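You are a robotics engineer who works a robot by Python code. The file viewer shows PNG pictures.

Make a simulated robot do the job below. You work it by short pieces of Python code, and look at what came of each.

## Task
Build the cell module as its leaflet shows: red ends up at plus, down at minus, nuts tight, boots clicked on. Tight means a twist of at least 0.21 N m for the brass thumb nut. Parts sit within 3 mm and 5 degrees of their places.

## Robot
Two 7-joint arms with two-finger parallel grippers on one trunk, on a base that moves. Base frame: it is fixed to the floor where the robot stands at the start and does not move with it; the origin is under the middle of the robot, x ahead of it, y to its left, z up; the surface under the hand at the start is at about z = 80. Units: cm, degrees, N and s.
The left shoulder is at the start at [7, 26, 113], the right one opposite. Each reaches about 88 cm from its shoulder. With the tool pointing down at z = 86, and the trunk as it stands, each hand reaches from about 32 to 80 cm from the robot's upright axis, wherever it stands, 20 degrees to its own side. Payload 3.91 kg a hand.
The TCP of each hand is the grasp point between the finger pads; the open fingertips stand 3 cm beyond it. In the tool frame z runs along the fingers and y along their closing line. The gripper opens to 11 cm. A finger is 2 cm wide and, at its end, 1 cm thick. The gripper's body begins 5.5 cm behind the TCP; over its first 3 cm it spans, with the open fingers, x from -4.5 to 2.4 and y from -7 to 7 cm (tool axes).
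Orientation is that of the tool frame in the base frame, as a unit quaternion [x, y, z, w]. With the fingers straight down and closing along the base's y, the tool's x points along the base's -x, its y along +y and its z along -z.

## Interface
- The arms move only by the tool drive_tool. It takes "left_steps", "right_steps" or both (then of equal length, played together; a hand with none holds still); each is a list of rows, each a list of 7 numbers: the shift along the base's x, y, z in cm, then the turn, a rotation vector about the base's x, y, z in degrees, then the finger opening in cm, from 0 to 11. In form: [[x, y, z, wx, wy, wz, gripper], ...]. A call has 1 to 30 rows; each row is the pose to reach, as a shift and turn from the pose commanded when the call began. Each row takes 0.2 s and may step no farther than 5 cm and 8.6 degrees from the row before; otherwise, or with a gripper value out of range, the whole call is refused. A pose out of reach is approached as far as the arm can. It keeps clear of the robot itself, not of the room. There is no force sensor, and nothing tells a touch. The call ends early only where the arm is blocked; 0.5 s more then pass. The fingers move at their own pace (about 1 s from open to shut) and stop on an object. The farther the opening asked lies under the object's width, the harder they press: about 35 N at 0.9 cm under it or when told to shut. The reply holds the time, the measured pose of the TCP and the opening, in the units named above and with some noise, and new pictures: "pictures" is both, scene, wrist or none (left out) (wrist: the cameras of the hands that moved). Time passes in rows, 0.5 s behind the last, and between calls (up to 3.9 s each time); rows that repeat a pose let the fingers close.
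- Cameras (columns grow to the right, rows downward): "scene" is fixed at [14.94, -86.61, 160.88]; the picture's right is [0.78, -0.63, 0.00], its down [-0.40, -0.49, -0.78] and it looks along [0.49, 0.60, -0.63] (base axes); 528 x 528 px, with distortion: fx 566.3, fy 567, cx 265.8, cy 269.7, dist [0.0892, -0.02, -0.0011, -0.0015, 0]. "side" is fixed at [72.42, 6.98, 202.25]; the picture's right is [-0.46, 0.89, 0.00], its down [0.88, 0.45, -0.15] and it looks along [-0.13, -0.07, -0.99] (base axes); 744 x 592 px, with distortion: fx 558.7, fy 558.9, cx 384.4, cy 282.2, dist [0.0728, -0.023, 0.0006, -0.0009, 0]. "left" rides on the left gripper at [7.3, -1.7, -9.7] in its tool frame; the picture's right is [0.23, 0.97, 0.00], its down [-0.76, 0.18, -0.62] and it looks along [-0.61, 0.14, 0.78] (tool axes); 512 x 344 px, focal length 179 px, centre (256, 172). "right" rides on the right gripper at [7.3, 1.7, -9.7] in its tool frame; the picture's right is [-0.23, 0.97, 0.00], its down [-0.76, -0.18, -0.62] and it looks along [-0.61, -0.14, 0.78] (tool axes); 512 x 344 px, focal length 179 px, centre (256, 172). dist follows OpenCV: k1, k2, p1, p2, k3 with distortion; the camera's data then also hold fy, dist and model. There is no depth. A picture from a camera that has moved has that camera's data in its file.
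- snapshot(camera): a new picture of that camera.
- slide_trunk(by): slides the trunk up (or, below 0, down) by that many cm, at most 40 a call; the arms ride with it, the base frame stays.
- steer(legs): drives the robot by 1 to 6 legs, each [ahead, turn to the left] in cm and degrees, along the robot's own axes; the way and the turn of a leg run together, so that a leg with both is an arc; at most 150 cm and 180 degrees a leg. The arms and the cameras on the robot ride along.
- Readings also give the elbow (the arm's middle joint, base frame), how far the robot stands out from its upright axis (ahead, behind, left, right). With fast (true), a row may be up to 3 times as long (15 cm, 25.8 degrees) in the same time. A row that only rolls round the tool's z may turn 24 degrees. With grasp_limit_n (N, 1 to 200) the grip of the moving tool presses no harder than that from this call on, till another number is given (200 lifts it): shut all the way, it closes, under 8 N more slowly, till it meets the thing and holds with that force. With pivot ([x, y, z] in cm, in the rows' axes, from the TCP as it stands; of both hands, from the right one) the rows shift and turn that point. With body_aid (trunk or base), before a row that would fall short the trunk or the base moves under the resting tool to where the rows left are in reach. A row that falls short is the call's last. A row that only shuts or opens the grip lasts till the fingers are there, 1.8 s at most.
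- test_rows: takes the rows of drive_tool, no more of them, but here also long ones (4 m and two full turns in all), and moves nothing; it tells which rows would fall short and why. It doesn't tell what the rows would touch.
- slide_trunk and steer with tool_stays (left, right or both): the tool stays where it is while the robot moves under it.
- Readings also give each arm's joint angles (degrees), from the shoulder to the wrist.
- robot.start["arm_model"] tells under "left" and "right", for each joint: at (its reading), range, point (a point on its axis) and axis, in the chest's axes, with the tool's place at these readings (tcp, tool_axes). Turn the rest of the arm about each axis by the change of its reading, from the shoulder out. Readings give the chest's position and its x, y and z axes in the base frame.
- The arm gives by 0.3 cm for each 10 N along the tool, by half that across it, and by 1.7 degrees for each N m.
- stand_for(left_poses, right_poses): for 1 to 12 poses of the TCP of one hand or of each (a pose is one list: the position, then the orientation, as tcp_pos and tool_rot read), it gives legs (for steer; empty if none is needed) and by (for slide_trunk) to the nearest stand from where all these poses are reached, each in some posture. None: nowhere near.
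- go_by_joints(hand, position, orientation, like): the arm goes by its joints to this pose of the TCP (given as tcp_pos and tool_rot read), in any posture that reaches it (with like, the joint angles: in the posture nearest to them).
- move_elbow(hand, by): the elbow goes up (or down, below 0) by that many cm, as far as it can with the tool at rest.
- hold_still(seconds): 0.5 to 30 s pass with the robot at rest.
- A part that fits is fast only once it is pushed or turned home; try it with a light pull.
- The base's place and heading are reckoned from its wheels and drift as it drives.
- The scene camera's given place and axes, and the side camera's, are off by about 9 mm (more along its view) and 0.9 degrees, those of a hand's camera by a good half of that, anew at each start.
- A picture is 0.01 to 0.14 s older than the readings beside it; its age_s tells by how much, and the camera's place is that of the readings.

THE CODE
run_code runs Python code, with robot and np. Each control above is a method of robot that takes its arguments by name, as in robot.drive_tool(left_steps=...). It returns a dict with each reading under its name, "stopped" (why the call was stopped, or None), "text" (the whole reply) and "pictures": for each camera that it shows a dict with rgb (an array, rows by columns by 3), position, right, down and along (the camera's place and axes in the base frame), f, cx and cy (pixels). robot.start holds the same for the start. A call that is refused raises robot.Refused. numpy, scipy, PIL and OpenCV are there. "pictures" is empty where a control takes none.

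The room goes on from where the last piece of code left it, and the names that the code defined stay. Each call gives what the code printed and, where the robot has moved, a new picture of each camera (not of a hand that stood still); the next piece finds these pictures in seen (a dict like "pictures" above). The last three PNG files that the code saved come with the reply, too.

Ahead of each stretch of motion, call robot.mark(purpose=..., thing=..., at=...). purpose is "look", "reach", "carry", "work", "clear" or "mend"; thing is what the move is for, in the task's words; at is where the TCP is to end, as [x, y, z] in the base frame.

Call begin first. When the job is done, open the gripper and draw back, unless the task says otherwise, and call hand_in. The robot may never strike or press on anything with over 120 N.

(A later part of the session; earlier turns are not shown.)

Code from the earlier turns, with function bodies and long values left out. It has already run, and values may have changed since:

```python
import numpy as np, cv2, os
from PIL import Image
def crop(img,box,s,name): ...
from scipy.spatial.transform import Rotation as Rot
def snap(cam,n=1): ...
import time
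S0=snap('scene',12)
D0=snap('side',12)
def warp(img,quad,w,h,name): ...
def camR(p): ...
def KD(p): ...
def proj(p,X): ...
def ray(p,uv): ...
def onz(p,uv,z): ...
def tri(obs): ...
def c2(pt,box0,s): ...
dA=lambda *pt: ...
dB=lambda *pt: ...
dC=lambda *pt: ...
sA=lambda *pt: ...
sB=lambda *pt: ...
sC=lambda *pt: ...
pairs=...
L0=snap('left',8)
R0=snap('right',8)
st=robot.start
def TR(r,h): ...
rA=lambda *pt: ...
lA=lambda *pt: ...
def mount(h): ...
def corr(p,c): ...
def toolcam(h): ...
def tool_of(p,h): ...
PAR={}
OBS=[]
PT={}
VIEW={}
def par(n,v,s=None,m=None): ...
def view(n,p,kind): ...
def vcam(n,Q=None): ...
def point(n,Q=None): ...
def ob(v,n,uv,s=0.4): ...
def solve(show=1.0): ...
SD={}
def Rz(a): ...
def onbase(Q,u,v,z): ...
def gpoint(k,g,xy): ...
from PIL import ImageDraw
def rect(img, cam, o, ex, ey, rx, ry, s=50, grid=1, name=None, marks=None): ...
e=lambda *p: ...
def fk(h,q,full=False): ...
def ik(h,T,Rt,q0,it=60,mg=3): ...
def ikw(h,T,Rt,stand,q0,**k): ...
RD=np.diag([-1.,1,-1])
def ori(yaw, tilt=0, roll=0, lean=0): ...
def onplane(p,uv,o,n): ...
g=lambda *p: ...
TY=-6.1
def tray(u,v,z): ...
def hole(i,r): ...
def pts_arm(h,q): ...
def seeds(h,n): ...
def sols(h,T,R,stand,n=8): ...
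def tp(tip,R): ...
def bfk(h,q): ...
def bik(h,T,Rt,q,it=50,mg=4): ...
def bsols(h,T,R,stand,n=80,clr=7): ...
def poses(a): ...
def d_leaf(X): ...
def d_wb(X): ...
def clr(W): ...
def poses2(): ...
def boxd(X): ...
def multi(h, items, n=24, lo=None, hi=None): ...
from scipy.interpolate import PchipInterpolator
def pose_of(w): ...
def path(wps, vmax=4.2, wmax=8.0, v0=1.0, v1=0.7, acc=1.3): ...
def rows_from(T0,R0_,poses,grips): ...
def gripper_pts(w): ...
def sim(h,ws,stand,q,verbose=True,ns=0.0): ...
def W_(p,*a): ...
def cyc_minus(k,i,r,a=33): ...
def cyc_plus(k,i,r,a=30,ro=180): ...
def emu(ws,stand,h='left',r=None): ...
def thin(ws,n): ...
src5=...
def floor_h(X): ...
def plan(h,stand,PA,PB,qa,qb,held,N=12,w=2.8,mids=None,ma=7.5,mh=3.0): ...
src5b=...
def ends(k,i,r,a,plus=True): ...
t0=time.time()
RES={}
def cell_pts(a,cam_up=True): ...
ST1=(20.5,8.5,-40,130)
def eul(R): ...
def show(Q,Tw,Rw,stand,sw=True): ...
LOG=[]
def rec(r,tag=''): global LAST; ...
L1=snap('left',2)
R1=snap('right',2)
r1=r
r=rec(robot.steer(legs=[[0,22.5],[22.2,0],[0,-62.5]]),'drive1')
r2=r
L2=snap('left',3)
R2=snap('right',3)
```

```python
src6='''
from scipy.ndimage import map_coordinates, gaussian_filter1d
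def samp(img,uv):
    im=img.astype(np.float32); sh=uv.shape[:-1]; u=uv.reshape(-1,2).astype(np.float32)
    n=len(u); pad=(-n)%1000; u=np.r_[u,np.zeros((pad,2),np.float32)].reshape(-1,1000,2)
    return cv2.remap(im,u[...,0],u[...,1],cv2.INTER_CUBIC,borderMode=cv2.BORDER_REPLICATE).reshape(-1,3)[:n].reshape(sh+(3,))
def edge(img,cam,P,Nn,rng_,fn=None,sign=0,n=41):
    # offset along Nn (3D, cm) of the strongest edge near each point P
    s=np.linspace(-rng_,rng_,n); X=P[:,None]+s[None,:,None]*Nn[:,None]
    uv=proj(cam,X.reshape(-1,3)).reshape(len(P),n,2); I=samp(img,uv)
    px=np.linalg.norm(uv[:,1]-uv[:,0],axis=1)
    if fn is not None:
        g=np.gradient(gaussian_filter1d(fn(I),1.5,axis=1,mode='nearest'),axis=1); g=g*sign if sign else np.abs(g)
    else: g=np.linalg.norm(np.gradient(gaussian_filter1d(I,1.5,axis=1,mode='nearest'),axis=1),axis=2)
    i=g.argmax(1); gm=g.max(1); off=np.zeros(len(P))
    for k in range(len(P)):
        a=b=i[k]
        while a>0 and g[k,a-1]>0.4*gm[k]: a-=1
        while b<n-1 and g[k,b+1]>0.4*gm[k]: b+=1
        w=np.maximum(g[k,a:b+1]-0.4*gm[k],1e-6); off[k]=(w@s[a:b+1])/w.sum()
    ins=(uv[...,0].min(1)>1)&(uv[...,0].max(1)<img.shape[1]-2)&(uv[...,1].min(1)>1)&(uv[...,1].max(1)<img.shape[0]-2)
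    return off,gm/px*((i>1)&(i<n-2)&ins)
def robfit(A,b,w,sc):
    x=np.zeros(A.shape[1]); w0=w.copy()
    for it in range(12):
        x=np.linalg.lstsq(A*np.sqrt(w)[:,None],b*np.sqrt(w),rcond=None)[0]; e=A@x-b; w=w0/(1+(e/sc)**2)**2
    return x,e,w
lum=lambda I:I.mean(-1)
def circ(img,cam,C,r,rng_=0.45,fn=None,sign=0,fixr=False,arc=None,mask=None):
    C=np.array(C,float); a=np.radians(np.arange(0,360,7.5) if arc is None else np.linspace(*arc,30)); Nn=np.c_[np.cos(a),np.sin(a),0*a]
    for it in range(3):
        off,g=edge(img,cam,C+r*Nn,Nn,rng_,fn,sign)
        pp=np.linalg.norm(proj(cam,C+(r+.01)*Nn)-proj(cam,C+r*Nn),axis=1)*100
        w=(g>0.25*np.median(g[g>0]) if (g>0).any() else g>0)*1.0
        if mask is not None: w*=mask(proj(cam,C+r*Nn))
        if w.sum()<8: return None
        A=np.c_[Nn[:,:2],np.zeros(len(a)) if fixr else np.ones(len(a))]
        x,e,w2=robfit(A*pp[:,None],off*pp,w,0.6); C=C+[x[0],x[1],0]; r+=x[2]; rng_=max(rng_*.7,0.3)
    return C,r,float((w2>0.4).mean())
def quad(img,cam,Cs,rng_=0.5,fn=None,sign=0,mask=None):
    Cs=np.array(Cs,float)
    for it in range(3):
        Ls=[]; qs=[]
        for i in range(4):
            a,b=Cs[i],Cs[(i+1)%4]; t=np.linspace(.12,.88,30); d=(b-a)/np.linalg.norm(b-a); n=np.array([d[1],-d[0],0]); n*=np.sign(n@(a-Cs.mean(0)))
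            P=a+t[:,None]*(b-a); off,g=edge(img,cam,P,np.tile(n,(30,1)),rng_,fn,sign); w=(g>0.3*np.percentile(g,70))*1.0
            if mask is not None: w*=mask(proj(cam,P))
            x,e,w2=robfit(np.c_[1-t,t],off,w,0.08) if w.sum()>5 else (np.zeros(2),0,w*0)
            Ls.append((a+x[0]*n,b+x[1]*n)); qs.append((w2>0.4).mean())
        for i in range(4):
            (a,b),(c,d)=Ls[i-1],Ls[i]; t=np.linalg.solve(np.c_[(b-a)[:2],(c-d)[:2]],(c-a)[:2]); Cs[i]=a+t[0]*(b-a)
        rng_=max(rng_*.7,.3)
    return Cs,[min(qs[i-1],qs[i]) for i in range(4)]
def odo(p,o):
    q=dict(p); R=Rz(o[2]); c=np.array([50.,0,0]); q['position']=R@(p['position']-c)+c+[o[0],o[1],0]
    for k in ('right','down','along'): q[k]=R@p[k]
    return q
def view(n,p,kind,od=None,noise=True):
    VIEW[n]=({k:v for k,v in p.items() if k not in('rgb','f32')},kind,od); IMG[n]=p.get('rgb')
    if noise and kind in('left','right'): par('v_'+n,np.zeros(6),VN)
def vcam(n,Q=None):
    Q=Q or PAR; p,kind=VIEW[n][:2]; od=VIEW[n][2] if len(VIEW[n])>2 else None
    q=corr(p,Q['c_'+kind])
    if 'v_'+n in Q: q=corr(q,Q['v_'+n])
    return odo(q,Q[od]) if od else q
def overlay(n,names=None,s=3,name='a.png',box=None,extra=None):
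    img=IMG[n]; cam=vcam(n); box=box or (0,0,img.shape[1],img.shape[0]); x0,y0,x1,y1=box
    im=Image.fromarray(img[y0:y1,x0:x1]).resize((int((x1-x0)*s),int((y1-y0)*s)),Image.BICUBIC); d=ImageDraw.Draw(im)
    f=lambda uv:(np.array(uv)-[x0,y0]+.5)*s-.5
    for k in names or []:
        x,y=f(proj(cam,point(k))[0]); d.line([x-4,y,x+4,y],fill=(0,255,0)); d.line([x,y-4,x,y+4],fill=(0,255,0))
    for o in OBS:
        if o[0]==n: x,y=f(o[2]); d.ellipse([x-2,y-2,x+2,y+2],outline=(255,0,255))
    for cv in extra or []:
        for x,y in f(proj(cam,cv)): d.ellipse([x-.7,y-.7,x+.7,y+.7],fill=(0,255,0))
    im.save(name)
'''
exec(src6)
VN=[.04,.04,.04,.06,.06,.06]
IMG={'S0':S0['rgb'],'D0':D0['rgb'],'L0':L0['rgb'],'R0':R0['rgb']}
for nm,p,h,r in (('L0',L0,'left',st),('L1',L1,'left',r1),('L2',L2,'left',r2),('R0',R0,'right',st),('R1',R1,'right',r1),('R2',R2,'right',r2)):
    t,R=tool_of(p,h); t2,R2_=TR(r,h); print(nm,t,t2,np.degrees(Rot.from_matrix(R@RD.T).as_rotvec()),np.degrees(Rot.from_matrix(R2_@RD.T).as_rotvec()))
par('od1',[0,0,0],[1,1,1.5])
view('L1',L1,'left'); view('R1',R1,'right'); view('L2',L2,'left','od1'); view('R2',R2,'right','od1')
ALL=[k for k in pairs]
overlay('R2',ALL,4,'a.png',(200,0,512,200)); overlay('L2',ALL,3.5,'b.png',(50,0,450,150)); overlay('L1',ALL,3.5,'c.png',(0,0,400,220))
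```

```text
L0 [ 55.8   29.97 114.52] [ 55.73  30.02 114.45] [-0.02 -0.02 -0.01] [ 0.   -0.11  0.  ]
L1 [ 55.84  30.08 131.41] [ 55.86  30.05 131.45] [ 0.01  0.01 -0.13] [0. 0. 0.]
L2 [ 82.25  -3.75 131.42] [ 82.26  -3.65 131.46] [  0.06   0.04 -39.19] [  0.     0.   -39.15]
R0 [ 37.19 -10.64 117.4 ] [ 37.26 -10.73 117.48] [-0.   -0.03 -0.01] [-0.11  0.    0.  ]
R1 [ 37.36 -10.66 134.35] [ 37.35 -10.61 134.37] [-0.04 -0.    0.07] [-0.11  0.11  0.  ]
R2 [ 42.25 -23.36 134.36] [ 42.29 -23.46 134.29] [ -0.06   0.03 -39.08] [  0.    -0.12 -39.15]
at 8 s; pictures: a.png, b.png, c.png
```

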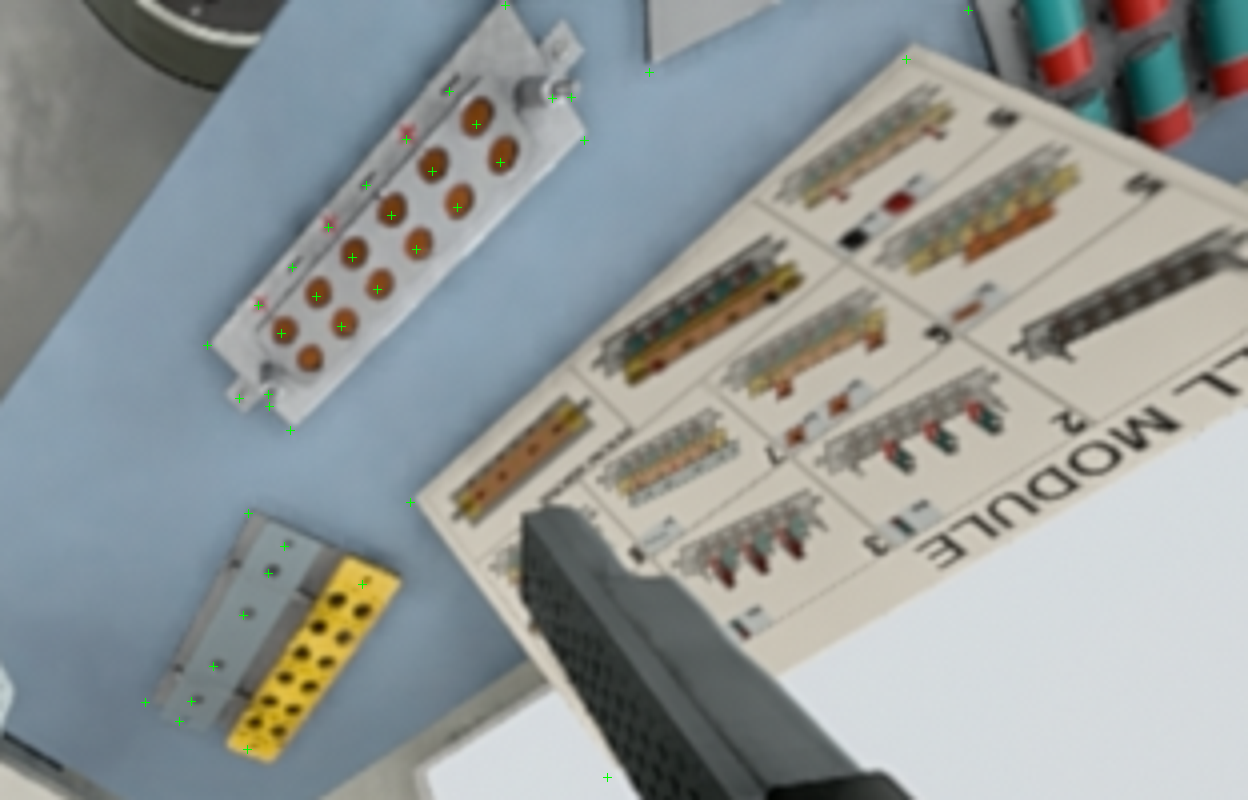

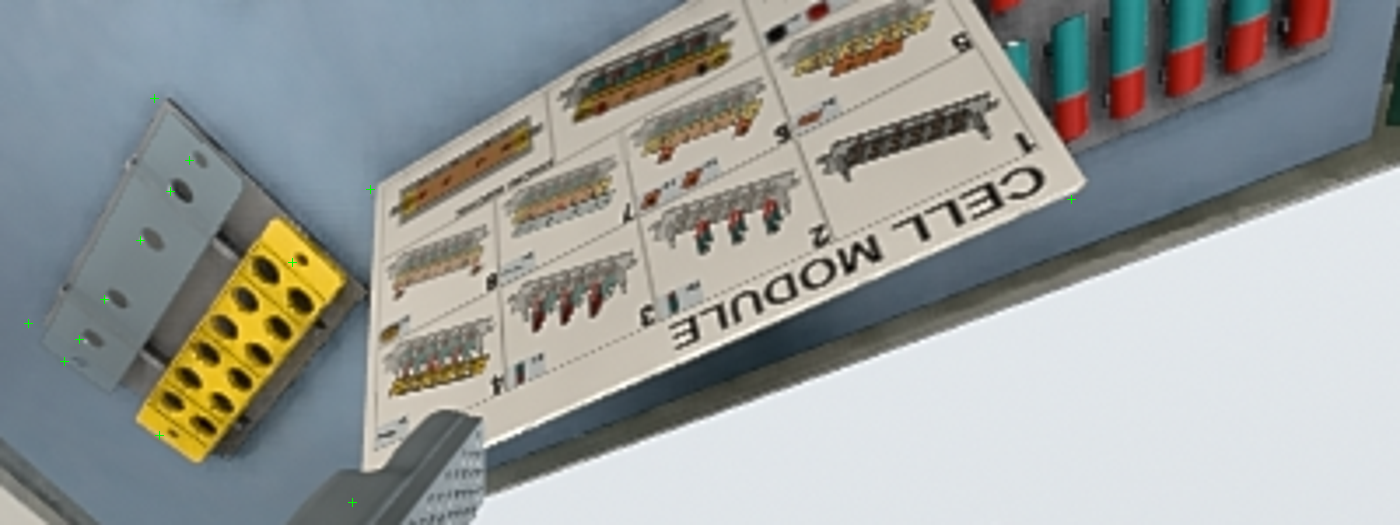

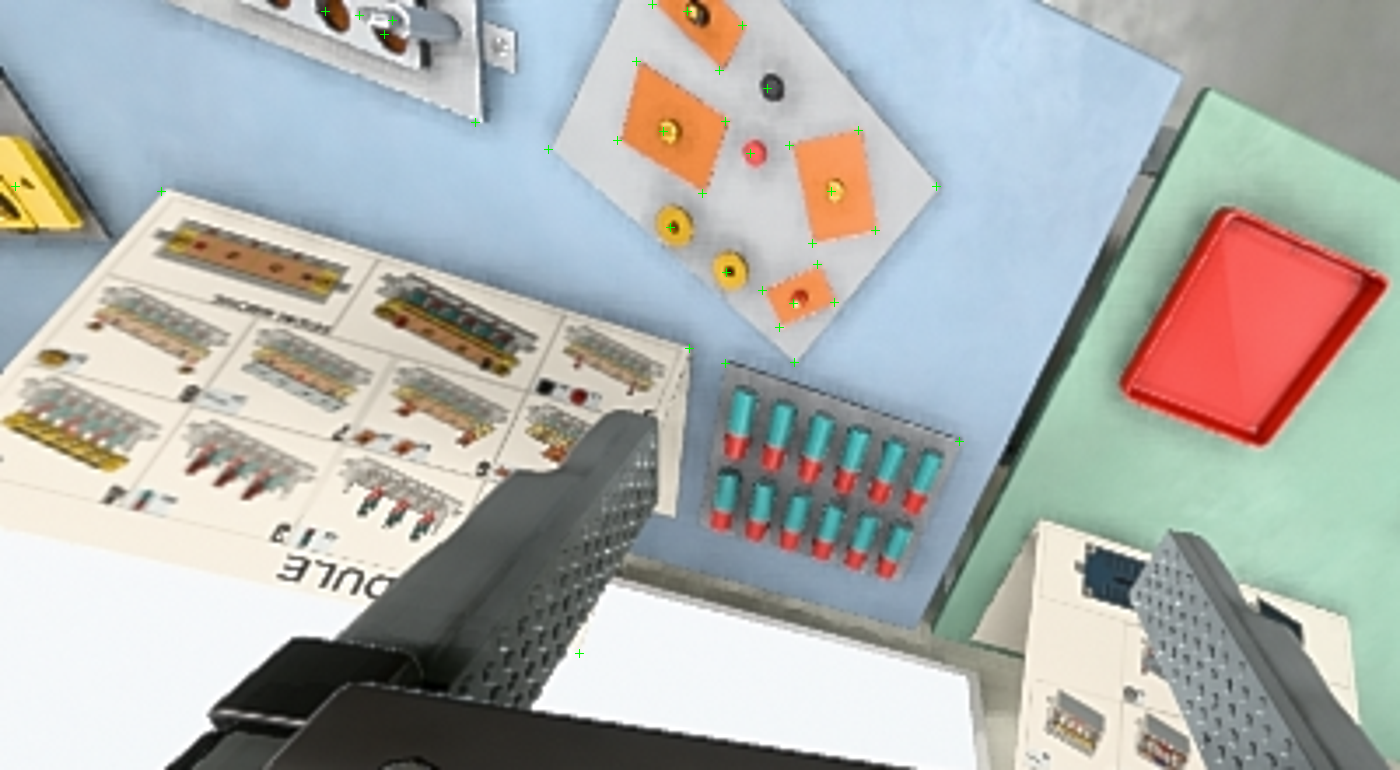

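```python
src7='''
def grip_mask(h,w):
    cam=vcam('Lt' if h=='left' else 'Rt'); m=np.ones((344,512),np.uint8)
    def box(xs,ys,zs):
        P=np.array([(x,y,z) for x in xs for y in ys for z in zs],float); uv=proj(cam,P); cv2.fillConvexPoly(m,cv2.convexHull(np.round(uv).astype(np.int32)),0)
    for s in (-1,1):
        box((-1.05,1.05),(s*(w/2-.05),s*(w/2+1)),(3.1,-5)); box((-1.05,1.05),(s*w/2,s*(w/2+1.5)),(0.2,-5)); box((-1.6,1.6),(s*w/2,s*(w/2+1.9)),(-4.2,-6))
    box((-2.4,2.3),(-5.6,5.6),(-5.4,-7.5)); m[290:]=0
    m=cv2.erode(m,np.ones((5,5),np.uint8))
    return lambda uv:m[np.clip(np.round(uv[:,1]).astype(int),0,343),np.clip(np.round(uv[:,0]).astype(int),0,511)]
def inside(n,X,mask=None,mg=4):
    cam=vcam(n); uv=proj(cam,X); h,w=IMG[n].shape[:2]
    ok=(uv[:,0]>mg)&(uv[:,0]<w-mg)&(uv[:,1]>mg)&(uv[:,1]<h-mg)&((np.atleast_2d(X)-cam['position'])@cam['along']>1)
    return ok&(mask(uv)>0) if mask else ok
def pxcm(cam,X): return cam['f']/((X-cam['position'])@cam['along'])
def m_circ(n,keys,r,mask=None,s=0.25,qmin=.7,rng_=0.5,**k):
    cam=vcam(n); out=[]
    for key in keys:
        C=point(key)
        if not inside(n,C,mask)[0]: continue
        c=circ(IMG[n],cam,C,r,max(rng_,2.2/pxcm(cam,C)),mask=mask,**k)
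        if c and c[2]>=qmin and abs(c[1]-r)<0.25: ob(n,key,proj(cam,c[0])[0],s); out.append((key,round(c[1],2)))
    return out
def m_quad(n,keys,mask=None,s=0.3,qmin=.5,rng_=0.6,**k):
    cam=vcam(n); Cs=np.array([point(a) for a in keys]); ins=inside(n,Cs,mask)
    if not ins.any(): return []
    C,q=quad(IMG[n],cam,Cs,max(rng_,2.5/pxcm(cam,Cs.mean(0))),mask=mask,**k); out=[]
    for key,c,qq,i in zip(keys,C,q,ins):
        if i and qq>=qmin: ob(n,key,proj(cam,c)[0],s); out.append(key)
    return out
sat=lambda I:(I[...,0]-I[...,2])
HOLES=['h%d%s'%(i,r) for i in range(6) for r in 'nf']
FH=['f%d%s'%(i,r) for i in range(6) for r in 'nf']
def onobj(Q,nm,u,v,z):
    b=Q[nm]; a=np.radians(b[2]); c,s=np.cos(a),np.sin(a)
    return np.array([b[0]+c*v-s*u,b[1]+s*v+c*u,z])
def m_std(n,mask=None,what='hpfcn'):
    o=[]
    if 'h' in what: o+=m_circ(n,HOLES,1.15,mask,fn=lambda I:I[...,2],sign=1)
    if 'p' in what:
        for g in 'ABKR': o+=m_quad(n,['p%s%d'%(g,i) for i in range(4)],mask,fn=sat,sign=-1)
    if 'f' in what: o+=m_circ(n,FH,1.15,mask,s=.45,fn=sat,sign=1)
    if 'c' in what: o+=m_circ(n,['cv1','cv2','cv3','cv4'],.85,mask,s=.35)
    if 'n' in what: o+=m_circ(n,['nutA','nutB'],1.45,mask,s=.5,fn=sat,sign=-1)
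    print(n,o)
'''
exec(src7)
a,b=point('fh0'),point('fh1'); par('frame',[*(a+b)[:2]/2,np.degrees(np.arctan2(-(b-a)[0],(b-a)[1]))]); par('zfh',82.6)
for k in ('fh0','fh1'): PAR.pop('xy_'+k)
PT['fh0']=lambda Q:onobj(Q,'frame',-Q['post'][0],0,Q['zfr'][0]); PT['fh1']=lambda Q:onobj(Q,'frame',Q['post'][0],0,Q['zfr'][0])
for i in range(6):
    for nm,s in (('n',-1),('f',1)): PT['f%d%s'%(i,nm)]=lambda Q,i=i,s=s:onobj(Q,'frame',(i-2.5)*Q['pitch'][0],s*Q['pitch'][1]/2,Q['zfh'][0])
a,b=point('cv0'),point('cv5'); par('cover',[*(a+b)[:2]/2,np.degrees(np.arctan2(-(b-a)[0],(b-a)[1]))])
for i in range(6):
    PAR.pop('xy_cv%d'%i); PT['cv%d'%i]=lambda Q,i=i:onobj(Q,'cover',[-Q['post'][0],-2.5*Q['pitch'][0],-Q['pitch'][0],Q['pitch'][0],2.5*Q['pitch'][0],Q['post'][0]][i],0,Q['zcv'][0])
mL=grip_mask('left',11); mR=grip_mask('right',11)
# rough hand-picked points to start the drifted views
for k,uv in {'h0n':(284,329),'h5n':(478,116),'h5f':(504,155),'h0f':(310,357),'lf_br':(415,497),'lf_bl':(911,43),'tr1':(653,63),'cv3':(248,613)}.items(): ob('R2',k,c2(uv,(200,0),4),.6)
for k,uv in {'cv5':(199,159),'cv4':(181,190),'cv3':(153,238),'cv2':(117,298),'cv1':(90,338),'fh1':(301,259),'fh0':(173,434),'lf_tl':(1086,186),'lf_br':(377,186)}.items(): ob('L2',k,c2(uv,(50,0),3.5),.5)
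for k,uv in {'lf_br':(169,191),'lf_bl':(691,347),'ct1':(728,366),'ct0':(961,442),'tr1':(553,148),'tr2':(797,361),'tr3':(941,187),'bc2':(483,121)}.items(): ob('L1',k,c2(uv,(0,0),3.5),.5)
for n in ('D0','S0'): m_std(n)
t0=time.time(); solve(); print(time.time()-t0)
for n in ('L0','L1','L2'): m_std(n,mL)
for n in ('R0','R1','R2'): m_std(n,mR)
solve()
def rep(*ks):
    for k in ks: print(k,PAR[k],SD[k])
rep('c_scene','c_side','c_left','c_right','od1','base','pitch','zh','zp','ztr','post','frame','zfr','zfh','cover','zcv','xy_ct0','xy_ct1','lf_tl','lf_bl','tip')
```

```text
D0 [('h0n', np.float64(1.1)), ('h0f', np.float64(1.1)), ('h1n', np.float64(1.11)), ('h1f', np.float64(1.12)), ('h2n', np.float64(1.11)), ('h2f', np.float64(1.12)), ('h3n', np.float64(1.12)), ('h3f', np.float64(1.11)), ('h4n', np.float64(1.14)), ('h4f', np.float64(1.12)), ('h5n', np.float64(1.14)), ('h5f', np.float64(1.12)), 'pA0', 'pA1', 'pA2', 'pA3', 'pB0', 'pB1', 'pB2', 'pB3', 'pK0', 'pK1', 'pK2', 'pK3', 'pR0', 'pR1', 'pR2', 'pR3', ('f0n', np.float64(0.96)), ('f0f', np.float64(0.95)), ('f1n', np.float64(0.95)), ('f1f', np.float64(0.97)), ('f2n', np.float64(0.95)), ('f2f', np.float64(0.94)), ('f3n', np.float64(0.96)), ('f3f', np.float64(0.94)), ('f4n', np.float64(0.95)), ('f4f', np.float64(0.96)), ('f5n', np.float64(0.98)), ('f5f', np.float64(0.96)), ('cv1', np.float64(0.81)), ('cv2', np.float64(0.81)), ('cv3', np.float64(0.8)), ('cv4', np.float64(0.76)), ('nutA', np.float64(1.38)), ('nutB', np.float64(1.39))]
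S0 [('h0n', np.float64(1.09)), ('h1n', np.float64(1.08)), ('h1f', np.float64(1.11)), ('h2n', np.float64(1.1)), ('h2f', np.float64(1.09)), ('h3n', np.float64(1.1)), ('h3f', np.float64(1.08)), ('h4n', np.float64(1.07)), ('h4f', np.float64(1.09)), ('h5n', np.float64(1.09)), ('h5f', np.float64(1.07)), 'pA0', 'pA1', 'pA2', 'pA3', 'pB0', 'pB1', 'pB2', 'pB3', 'pK0', 'pK1', 'pK2', 'pK3', 'pR0', 'pR1', 'pR2', 'pR3', ('f0f', np.float64(0.91)), ('f1f', np.float64(0.94)), ('f2f', np.float64(0.95)), ('f3f', np.float64(0.92)), ('f4f', np.float64(0.92)), ('f5n', np.float64(0.99)), ('f5f', np.float64(0.93)), ('cv1', np.float64(0.79)), ('cv2', np.float64(0.86)), ('cv3', np.float64(0.87)), ('cv4', np.float64(0.86)), ('nutA', np.float64(1.45)), ('nutB', np.float64(1.44))]
cost 60.2 n 570
D0 rms 0.19 []
S0 rms 0.21 [('lf_tl', [1.0, -0.1])]
R0 rms 0.30 []
L0 rms 0.21 []
Rt rms 0.17 []
Lt rms 0.30 []
R2 rms 0.15 []
L2 rms 0.22 []
L1 rms 0.32 []
5.227430820465088
L0 ['pA0', 'pA1', 'pA2', 'pA3', 'pB0', 'pB1', 'pB2', 'pB3', 'pK2', 'pR0', 'pR1', 'pR2', 'pR3', ('nutA', np.float64(1.42)), ('nutB', np.float64(1.42))]
L1 ['pA0', 'pA1', 'pA2', 'pA3', 'pB0', 'pB1', 'pB2', 'pB3', 'pK2', 'pR0', 'pR1', 'pR2', 'pR3', ('nutA', np.float64(1.36)), ('nutB', np.float64(1.36))]
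L2 [('f5n', np.float64(0.91)), ('cv1', np.float64(0.73)), ('cv2', np.float64(0.72)), ('cv3', np.float64(0.78)), ('cv4', np.float64(0.73))]
R0 [('h0n', np.float64(0.97)), ('h0f', np.float64(1.0)), ('h1n', np.float64(1.0)), ('h1f', np.float64(0.96)), ('h2n', np.float64(1.0)), ('h2f', np.float64(1.01)), ('h3n', np.float64(1.0)), ('h3f', np.float64(1.04)), ('h4n', np.float64(1.02)), ('h4f', np.float64(1.02)), ('h5n', np.float64(1.03)), ('h5f', np.float64(1.06)), 'pA3', 'pB0', 'pB1', 'pB2', 'pB3', 'pK0', 'pK1', 'pK2', 'pK3', 'pR2', 'pR3', ('cv1', np.float64(0.67))]
R1 [('h0n', np.float64(0.94)), ('h0f', np.float64(0.95)), ('h1n', np.float64(0.94)), ('h1f', np.float64(0.98)), ('h2n', np.float64(0.92)), ('h2f', np.float64(0.96)), ('h3n', np.float64(0.97)), ('h3f', np.float64(0.97)), ('h4n', np.float64(0.99)), ('h4f', np.float64(0.99)), ('h5n', np.float64(1.02)), ('h5f', np.float64(0.98)), 'pA0', 'pA1', 'pA2', 'pA3', 'pB0', 'pB1', 'pB2', 'pB3', 'pK0', 'pK1', 'pK2', 'pK3', 'pR0', 'pR1', 'pR2', 'pR3', ('cv1', np.float64(0.71)), ('cv2', np.float64(0.67))]
R2 [('h0n', np.float64(0.99)), ('h0f', np.float64(1.03)), ('h1n', np.float64(1.01)), ('h1f', np.float64(1.03)), ('h2n', np.float64(1.0)), ('h2f', np.float64(1.02)), ('h3n', np.float64(1.01)), ('h3f', np.float64(1.01)), ('h4n', np.float64(1.0)), ('h4f', np.float64(1.02)), ('h5n', np.float64(1.04)), ('h5f', np.float64(1.03)), ('cv1', np.float64(0.65)), ('cv2', np.float64(0.61)), ('cv3', np.float64(0.68)), ('cv4', np.float64(0.63))]
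cost 68.0 n 690
D0 rms 0.19 []
S0 rms 0.21 [('lf_tl', [1.0, -0.2])]
R0 rms 0.23 []
L0 rms 0.15 []
Rt rms 0.21 []
Lt rms 0.29 []
R2 rms 0.12 []
L2 rms 0.16 []
L1 rms 0.21 []
R1 rms 0.12 []
c_scene [ 0.09  0.48  1.59  1.08  0.36 -0.34] [0.23 0.2  0.22 0.09 0.11 0.11]
c_side [ 0.08 -0.36 -0.3   0.2   0.2   0.41] [0.23 0.35 0.17 0.18 0.12 0.11]
c_left [-0.23 -0.1   0.72  0.12  0.69  0.26] [0.04 0.07 0.12 0.14 0.13 0.1 ]
c_right [-0.31 -0.45 -0.29  0.09  0.24  0.09] [0.04 0.06 0.12 0.12 0.09 0.09]
od1 [ 0.25 -0.21 -0.66] [0.09 0.1  0.1 ]
base [ 50.96 -16.41  -6.17] [0.09 0.06 0.12]
pitch [3.6  2.99] [0.01 0.02]
zh [82.3] [0.16]
zp [80.94] [0.16]
ztr [80.4] [0.17]
post [12.2  86.65 89.67] [0.03 0.23 0.19]
frame [ 71.52 -49.31  11.53] [0.13 0.14 0.15]
zfr [82.94] [0.17]
zfh [82.68] [0.17]
cover [ 63.13 -51.    11.48] [0.13 0.14 0.15]
zcv [82.36] [0.17]
xy_ct0 [74.01 39.79] [0.15 0.11]
xy_ct1 [71.47 16.15] [0.13 0.09]
lf_tl [ 85.93  11.69 106.15] [0.15 0.14 0.29]
lf_bl [70.81 12.73 80.23] [0.16 0.12 0.26]
tip [0.95 0.06 2.97] [0.02 0.04 0.08]
at 8 s; pictures: none, as the robot has not moved
```

```python
src8='''
OD='od1'
def to_odo(T,R):
    o=PAR[OD]; M=Rz(-o[2]); c=np.array([50.,0,0]); return M@(np.array(T)-c-[o[0],o[1],0])+c,M@R
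def to_world(T,R):
    o=PAR[OD]; M=Rz(o[2]); c=np.array([50.,0,0]); return M@(np.array(T)-c)+c+[o[0],o[1],0],M@R
def stand_now():
    ca=np.array(LAST['chest axes']); T,R=to_world(LAST['chest position'],ca.T); return (T[0],T[1],np.degrees(np.arctan2(R[1,0],R[0,0])),T[2])
def rmean(Rs): return Rot.from_matrix(np.array(Rs)).mean().as_matrix()
def meas(h,r=None,p=None):
    t,R=TR(r or LAST,h)
    if p is not None: t2,R2=tool_of(p,h); t=(t+t2)/2; R=rmean([R,R2,R2,R2])
    return t,R
CMD={}; GR={'left':11,'right':11}
def cur(h): return to_world(*CMD[h])
def timed(Ps,G=None,vmax=4.2,wmax=8.0,v0=1.0,v1=0.6,acc=1.2,vcap=None,smooth=True):
    # Ps: world poses (T,R) to pass through; gives one pose and opening a row
    T=np.array([p[0] for p in Ps]); qs=Rot.from_matrix(np.array([p[1] for p in Ps])).as_quat()
    for i in range(1,len(qs)):
        if qs[i]@qs[i-1]<0: qs[i]*=-1
    ang=lambda q:2*np.degrees(np.arccos(np.clip(np.abs((q[1:]*q[:-1]).sum(1)),0,1)))
    d=np.r_[0,np.cumsum(np.maximum(np.maximum(np.linalg.norm(np.diff(T,axis=0),axis=1),ang(qs)*vmax/wmax),.02))]
    f=PchipInterpolator(d,np.c_[T,qs,G,vcap if vcap is not None else np.full(len(T),vmax)]); s=np.linspace(0,d[-1],1000); D=f(s); q=D[:,3:7]/np.linalg.norm(D[:,3:7],axis=1)[:,None]
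    dl=np.maximum(np.maximum(np.linalg.norm(np.diff(D[:,:3],axis=0),axis=1),np.degrees((Rot.from_quat(q[1:])*Rot.from_quat(q[:-1]).inv()).magnitude())*vmax/wmax),1e-6)
    v=np.minimum(vmax,D[:,8]); v[0]=min(v[0],v0); v[-1]=min(v[-1],v1)
    for i in range(1,len(v)): v[i]=min(v[i],np.sqrt(v[i-1]**2+2*acc*dl[i-1]))
    for i in range(len(v)-2,-1,-1): v[i]=min(v[i],np.sqrt(v[i+1]**2+2*acc*dl[i]))
    t=np.r_[0,np.cumsum(dl/((v[1:]+v[:-1])/2))]; n=max(1,int(np.ceil(t[-1]-.02)))
    D=f(np.interp(np.arange(1,n+1)*t[-1]/n,t,s))
    return [(x[:3],Rot.from_quat(x[3:7]).as_matrix(),x[7]) for x in D]
def mkrows(h,seq): return rows_from(*CMD[h],[to_odo(T,R) for T,R,g in seq],[g for T,R,g in seq])
def test(h,seq):
    if len(seq)>30: seq=thin(seq,30)
    return robot.test_rows(**{h+'_steps':mkrows(h,seq)})['text']
def run(h,seq,tag='',quiet=False,**k):
    while seq:
        n=len(seq) if len(seq)<=30 else min(30,len(seq)-4); part,seq=seq[:n],seq[n:]
        r=rec(robot.drive_tool(**{h+'_steps':mkrows(h,part)},**k),tag); CMD[h]=to_odo(*part[-1][:2]); GR[h]=part[-1][2]
        t,R=TR(r,h); e=t-CMD[h][0]; w=np.degrees(Rot.from_matrix(R@CMD[h][1].T).as_rotvec())
        if not quiet: print(tag,'t',r['time_s'],'n',n,'err',e,w,'grip',r[h+'_grip_width'],'q',np.round(r[h+'_joint angles']).astype(int).tolist(),'chest z',r['chest position'][2])
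        if r['stopped'] or 'short' in r['text'] or 'block' in r['text']:
            print('STOPPED',r['text']); CMD[h]=(t,R); raise RuntimeError('stopped')
    return r
def floor_h(X):
    b=PAR['base']; Y=(X-[b[0],b[1],0])@Rz(b[2]); dx=np.maximum(0,np.abs(Y[...,0])-3); dy=np.maximum(0,np.abs(Y[...,1])-13)
    return np.maximum(84.3,90.5-1.0*np.hypot(dx,dy))
'''
exec(src8)
c0=point('ct1').copy(); c1=point('ct0'); TY=np.degrees(np.arctan2(-(c1-c0)[0],(c1-c0)[1])); print(TY)
LF=np.array([point('lf_bl'),point('lf_br'),point('lf_tl')])
exec(src5b[src5b.index('def plan'):].replace("mh=3.0):","mh=3.0,fixa=False):").replace("        r+=[np.diff(Qs,axis=1)","        if fixa: r.append((Qs[:,0]-qa)*5)\n        r+=[np.diff(Qs,axis=1)"))
CMD['left']=meas('left',r2,L2); CMD['right']=meas('right',r2,R2)
stand=stand_now(); print(stand)
hov=pose_of(W_(tray(21.45,11.2,86),TY,33,180,0))
q=np.array(LAST['left_joint angles'])
Q,Tw,Rw=plan('left',stand,cur('left'),hov,q,[69,97,-125,116,-5,-38,-63],np.zeros((0,3)),N=14,w=8,ma=9,mh=5,fixa=True)
for q_,T,R in zip(Q,Tw,Rw): print(np.round(q_),T,np.round(eul(R)))
seq=timed([cur('left')]+list(zip(Tw,Rw))[1:-1]+[hov],np.interp(np.arange(14),[0,3,10,13],[11,11,2.8,2.8])); print(len(seq)); print(test('left',seq))
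```

```text
-6.137518917276827
(np.float64(20.516601926693248), np.float64(8.423333149130304), np.float64(-39.77240326554468), np.float64(129.81999999999996))
cost 163 len 64 turn 180 margins [31, 45, 16, 26, 0, 69, 40] arm-leaf 14.7 wb 8.8 hand-leaf 4.6 floor 1.2
[ 139.   22. -131.   79.  -84.   46.  132.] [ 82.46  -4.27 131.44] [-0. 34. -0.]
[ 137.   33. -128.   87.  -76.   38.  116.] [ 85.16  -2.09 127.94] [ 2. 56.  7.]
[ 135.   45. -127.   94.  -68.   29.   99.] [ 87.59   0.19 124.46] [ 5. 74. 15.]
[ 132.   55. -125.   99.  -62.   19.   83.] [ 89.71   2.64 121.02] [ 9. 89. 22.]
[ 129.   64. -125.  104.  -56.   10.   67.] [ 91.46   5.29 117.6 ] [ 14. 102.  28.]
[ 125.   73. -124.  107.  -50.    1.   51.] [ 92.77   8.17 114.21] [ 20. 114.  32.]
[ 120.   80. -124.  110.  -45.   -7.   36.] [ 93.46  11.25 110.81] [ 26. 124.  33.]
[ 115.   85. -123.  113.  -39.  -13.   21.] [ 93.36  14.52 107.42] [ 30. 133.  32.]
[ 109.   90. -123.  115.  -34.  -19.    6.] [ 92.63  17.93 104.05] [ 33. 141.  30.]
[ 102.   93. -124.  116.  -29.  -24.   -8.] [ 91.4   21.46 100.74] [ 36. 148.  25.]
[  96.   96. -124.  117.  -24.  -28.  -22.] [89.77 25.09 97.5 ] [ 37. 155.  20.]
[  89.   98. -125.  118.  -19.  -32.  -35.] [87.83 28.81 94.37] [ 36. 163.  13.]
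[  81.   98. -126.  117.  -14.  -35.  -49.] [85.64 32.6  91.37] [ 35. 171.   7.]
[  74.   98. -127.  116.   -9.  -38.  -62.] [83.28 36.45 88.52] [ 33. 180.  -0.]
25
every row is in reach
at 8 s; pictures: scene, side
```

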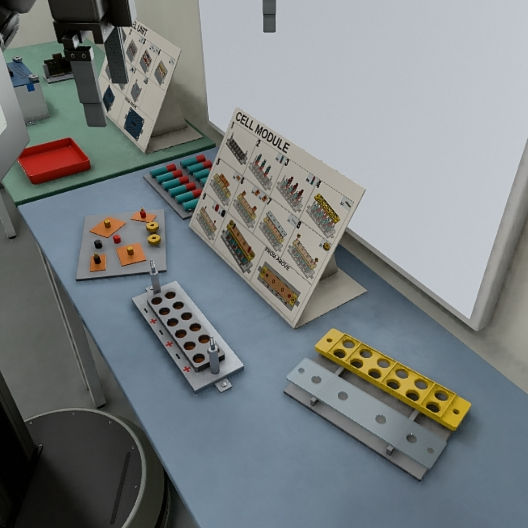

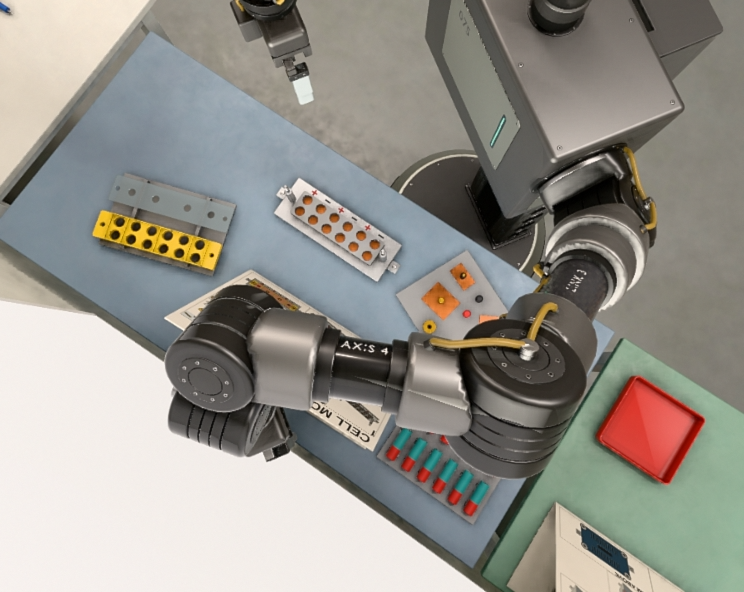

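```python
srcP=src5b[src5b.index('def plan'):].replace("mh=3.0):","mh=3.0,fixa=False):").replace("        r+=[np.diff(Qs,axis=1)","        if fixa: r.append((Qs[:,0]-qa)*5)\n        r+=[np.diff(Qs,axis=1)").replace("np.maximum(0,mh-d_leaf(g))*3,","np.maximum(0,mh-d_leaf(g))*3,np.maximum(0,6-d_wb(g))*3,").replace("hand-leaf %.1f floor","hand-leaf %.1f hand-wb %.1f floor").replace("d_leaf(g).min(),","d_leaf(g).min(),d_wb(g).min(),")
exec(srcP)
Q,Tw,Rw=plan('left',stand,cur('left'),hov,q,[69,97,-125,116,-5,-38,-63],np.zeros((0,3)),N=14,w=8,ma=9,mh=5,fixa=True)
for q_,T,R in zip(Q,Tw,Rw): print(np.round(q_),T,np.round(eul(R)))
seq=timed([cur('left')]+list(zip(Tw,Rw))[1:-1]+[hov],np.interp(np.arange(14),[0,1,9,13],[11,11,2.8,2.8])); print(len(seq)); print(test('left',seq))
def chk(seq):
    G=[T+gripper_pts(g)@R.T for T,R,g in seq]; Wr=np.array([T-19*R[:,2] for T,R,g in seq])
    print('hand-leaf %.1f hand-wb %.1f zmin %.1f J6-leaf %.1f J6-wb %.1f'%(min(d_leaf(g).min() for g in G),min(d_wb(g).min() for g in G),min(g[:,2].min() for g in G),d_leaf(Wr).min(),d_wb(Wr).min()))
chk(seq)
```

```text
cost 146 len 60 turn 205 margins [31, 44, 16, 25, 0, 69, 40] arm-leaf 17.4 wb 9.1 hand-leaf 4.9 hand-wb 6.3 floor 1.2
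[ 139.   22. -131.   79.  -84.   46.  132.] [ 82.46  -4.27 131.44] [-0. 34. -0.]
[ 136.   35. -128.   87.  -76.   45.  117.] [ 83.18  -1.67 127.75] [-6. 53.  9.]
[ 134.   48. -125.   93.  -68.   42.  103.] [ 83.7    1.07 124.14] [-10.  68.  19.]
[ 130.   60. -123.   99.  -62.   38.   88.] [ 84.06   3.93 120.58] [-11.  81.  29.]
[ 126.   71. -121.  104.  -56.   34.   73.] [ 84.3    6.9  117.07] [-9. 91. 37.]
[ 122.   80. -120.  108.  -51.   28.   58.] [ 84.45   9.97 113.6 ] [ -5. 102.  43.]
[ 117.   89. -119.  111.  -46.   22.   43.] [ 84.54  13.11 110.18] [  1. 112.  46.]
[ 111.   95. -119.  114.  -41.   15.   28.] [ 84.58  16.31 106.82] [  8. 122.  46.]
[ 105.  100. -119.  116.  -36.    8.   13.] [ 84.57  19.53 103.49] [ 15. 132.  43.]
[  99.  102. -120.  118.  -31.   -1.   -2.] [ 84.5   22.81 100.25] [ 20. 142.  38.]
[  93.  103. -121.  118.  -26.  -10.  -17.] [84.35 26.14 97.11] [ 25. 151.  31.]
[  86.  103. -122.  119.  -20.  -19.  -32.] [84.1  29.52 94.09] [ 29. 161.  21.]
[  79.  101. -124.  118.  -14.  -29.  -47.] [83.75 32.96 91.22] [ 31. 170.  11.]
[  73.   97. -126.  116.   -9.  -38.  -62.] [83.28 36.45 88.52] [ 33. 180.   0.]
28
every row is in reach
hand-leaf 1.4 hand-wb 4.7 zmin 85.5 J6-leaf 22.8 J6-wb 9.1
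at 8 s; pictures: scene, side
```

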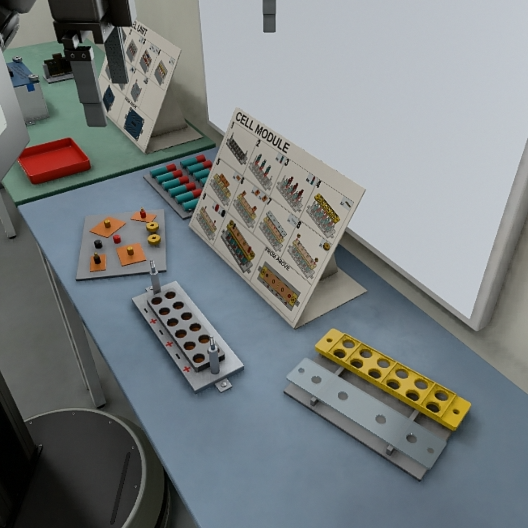

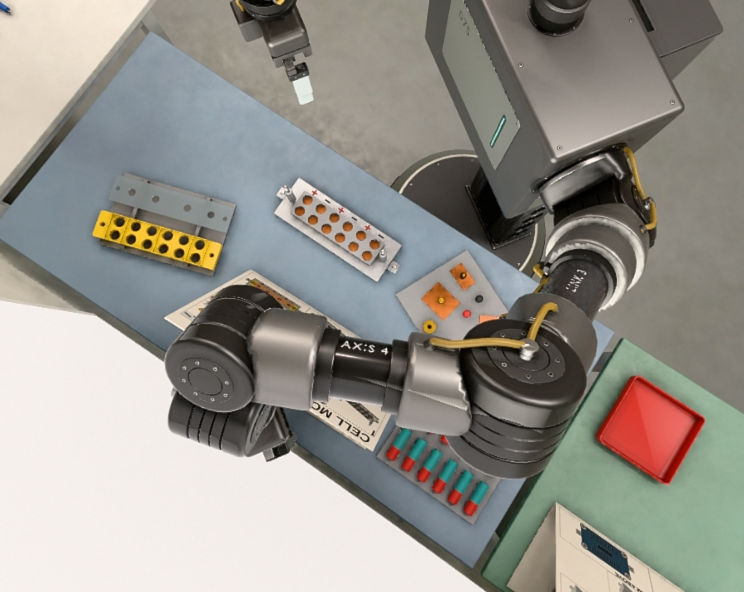

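```python
srcP=srcP.replace("gripper_pts(w)[::2]","gripper_pts(w)"); exec(srcP)
Q,Tw,Rw=plan('left',stand,cur('left'),hov,q,[69,97,-125,116,-5,-38,-63],np.zeros((0,3)),N=14,w=8,ma=9,mh=6,fixa=True,mids=[[125,75,-120,95,-55,25,60]])
for q_,T,R in zip(Q,Tw,Rw): print(np.round(q_),T,np.round(eul(R)))
seq=timed([cur('left')]+list(zip(Tw,Rw))[1:-1]+[hov],np.interp(np.arange(14),[0,8,13],[11,2.8,2.8])); print(len(seq)); print(test('left',seq)); chk(seq)
```

```text
cost 152 len 59 turn 209 margins [31, 40, 16, 23, 0, 69, 40] arm-leaf 20.2 wb 10.8 hand-leaf 5.9 hand-wb 5.8 floor 1.2
[ 139.   22. -131.   79.  -84.   46.  132.] [ 82.46  -4.27 131.44] [-0. 34. -0.]
[ 137.   36. -127.   88.  -76.   43.  118.] [ 82.93  -1.38 128.31] [-5. 53. 10.]
[ 135.   50. -123.   97.  -69.   39.  104.] [ 83.26   1.62 125.22] [-7. 69. 21.]
[ 133.   63. -121.  103.  -62.   35.   89.] [ 83.62   4.71 122.13] [-7. 81. 32.]
[ 129.   76. -119.  109.  -57.   30.   75.] [ 84.     7.9  119.02] [-4. 92. 41.]
[ 125.   86. -117.  113.  -51.   24.   61.] [ 84.37  11.17 115.88] [  1. 101.  47.]
[ 119.   95. -116.  116.  -46.   18.   46.] [ 84.69  14.49 112.67] [  8. 111.  50.]
[ 114.  102. -116.  118.  -41.   11.   31.] [ 84.92  17.8  109.37] [ 15. 120.  50.]
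[ 108.  106. -117.  120.  -36.    4.   16.] [ 85.01  21.04 105.94] [ 22. 129.  46.]
[ 101.  107. -118.  121.  -30.   -4.    1.] [ 84.94  24.18 102.42] [ 26. 139.  39.]
[  94.  107. -120.  121.  -25.  -12.  -15.] [84.73 27.26 98.87] [ 30. 148.  31.]
[  87.  105. -122.  120.  -20.  -21.  -31.] [84.38 30.32 95.34] [ 32. 158.  21.]
[  80.  102. -124.  119.  -14.  -29.  -46.] [83.89 33.37 91.87] [ 33. 168.  11.]
[  73.   97. -126.  116.   -9.  -38.  -62.] [83.28 36.45 88.52] [ 33. 180.   0.]
29
every row is in reach
hand-leaf 4.6 hand-wb 5.7 zmin 85.5 J6-leaf 25.6 J6-wb 10.7
at 8 s; pictures: scene, side
```

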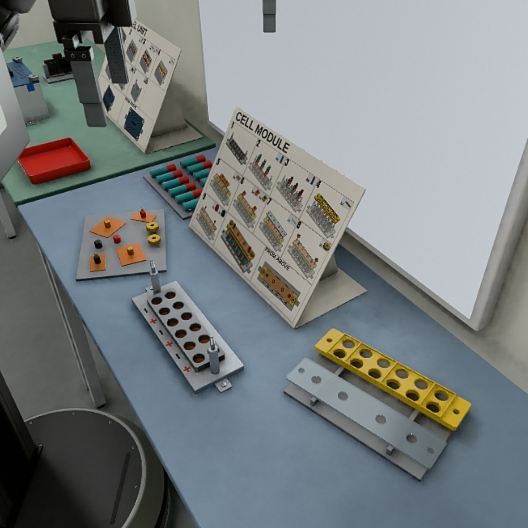

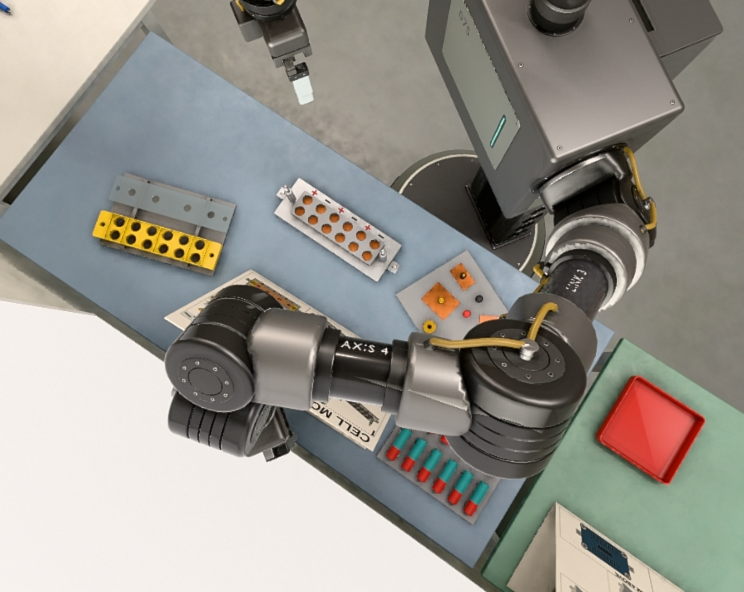

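```python
robot.mark(purpose='reach',thing='cell',at=[float(x) for x in hov[0]])
r=run('left',seq,'hov1'); L3=snap('left',4); view('L3',L3,'left','od1')
Image.fromarray(L3['rgb']).resize((1536,1032),Image.BICUBIC).save('a.png')
```

```text
hov1 t 14.9 n 29 err [-0.11  0.14  0.05] [ 0.06 -0.17 -0.01] grip 2.83 q [103, 104, -148, 116, -17, -39, -67] chest z 130.02
at 15 s; pictures: scene, left, side, a.png
```

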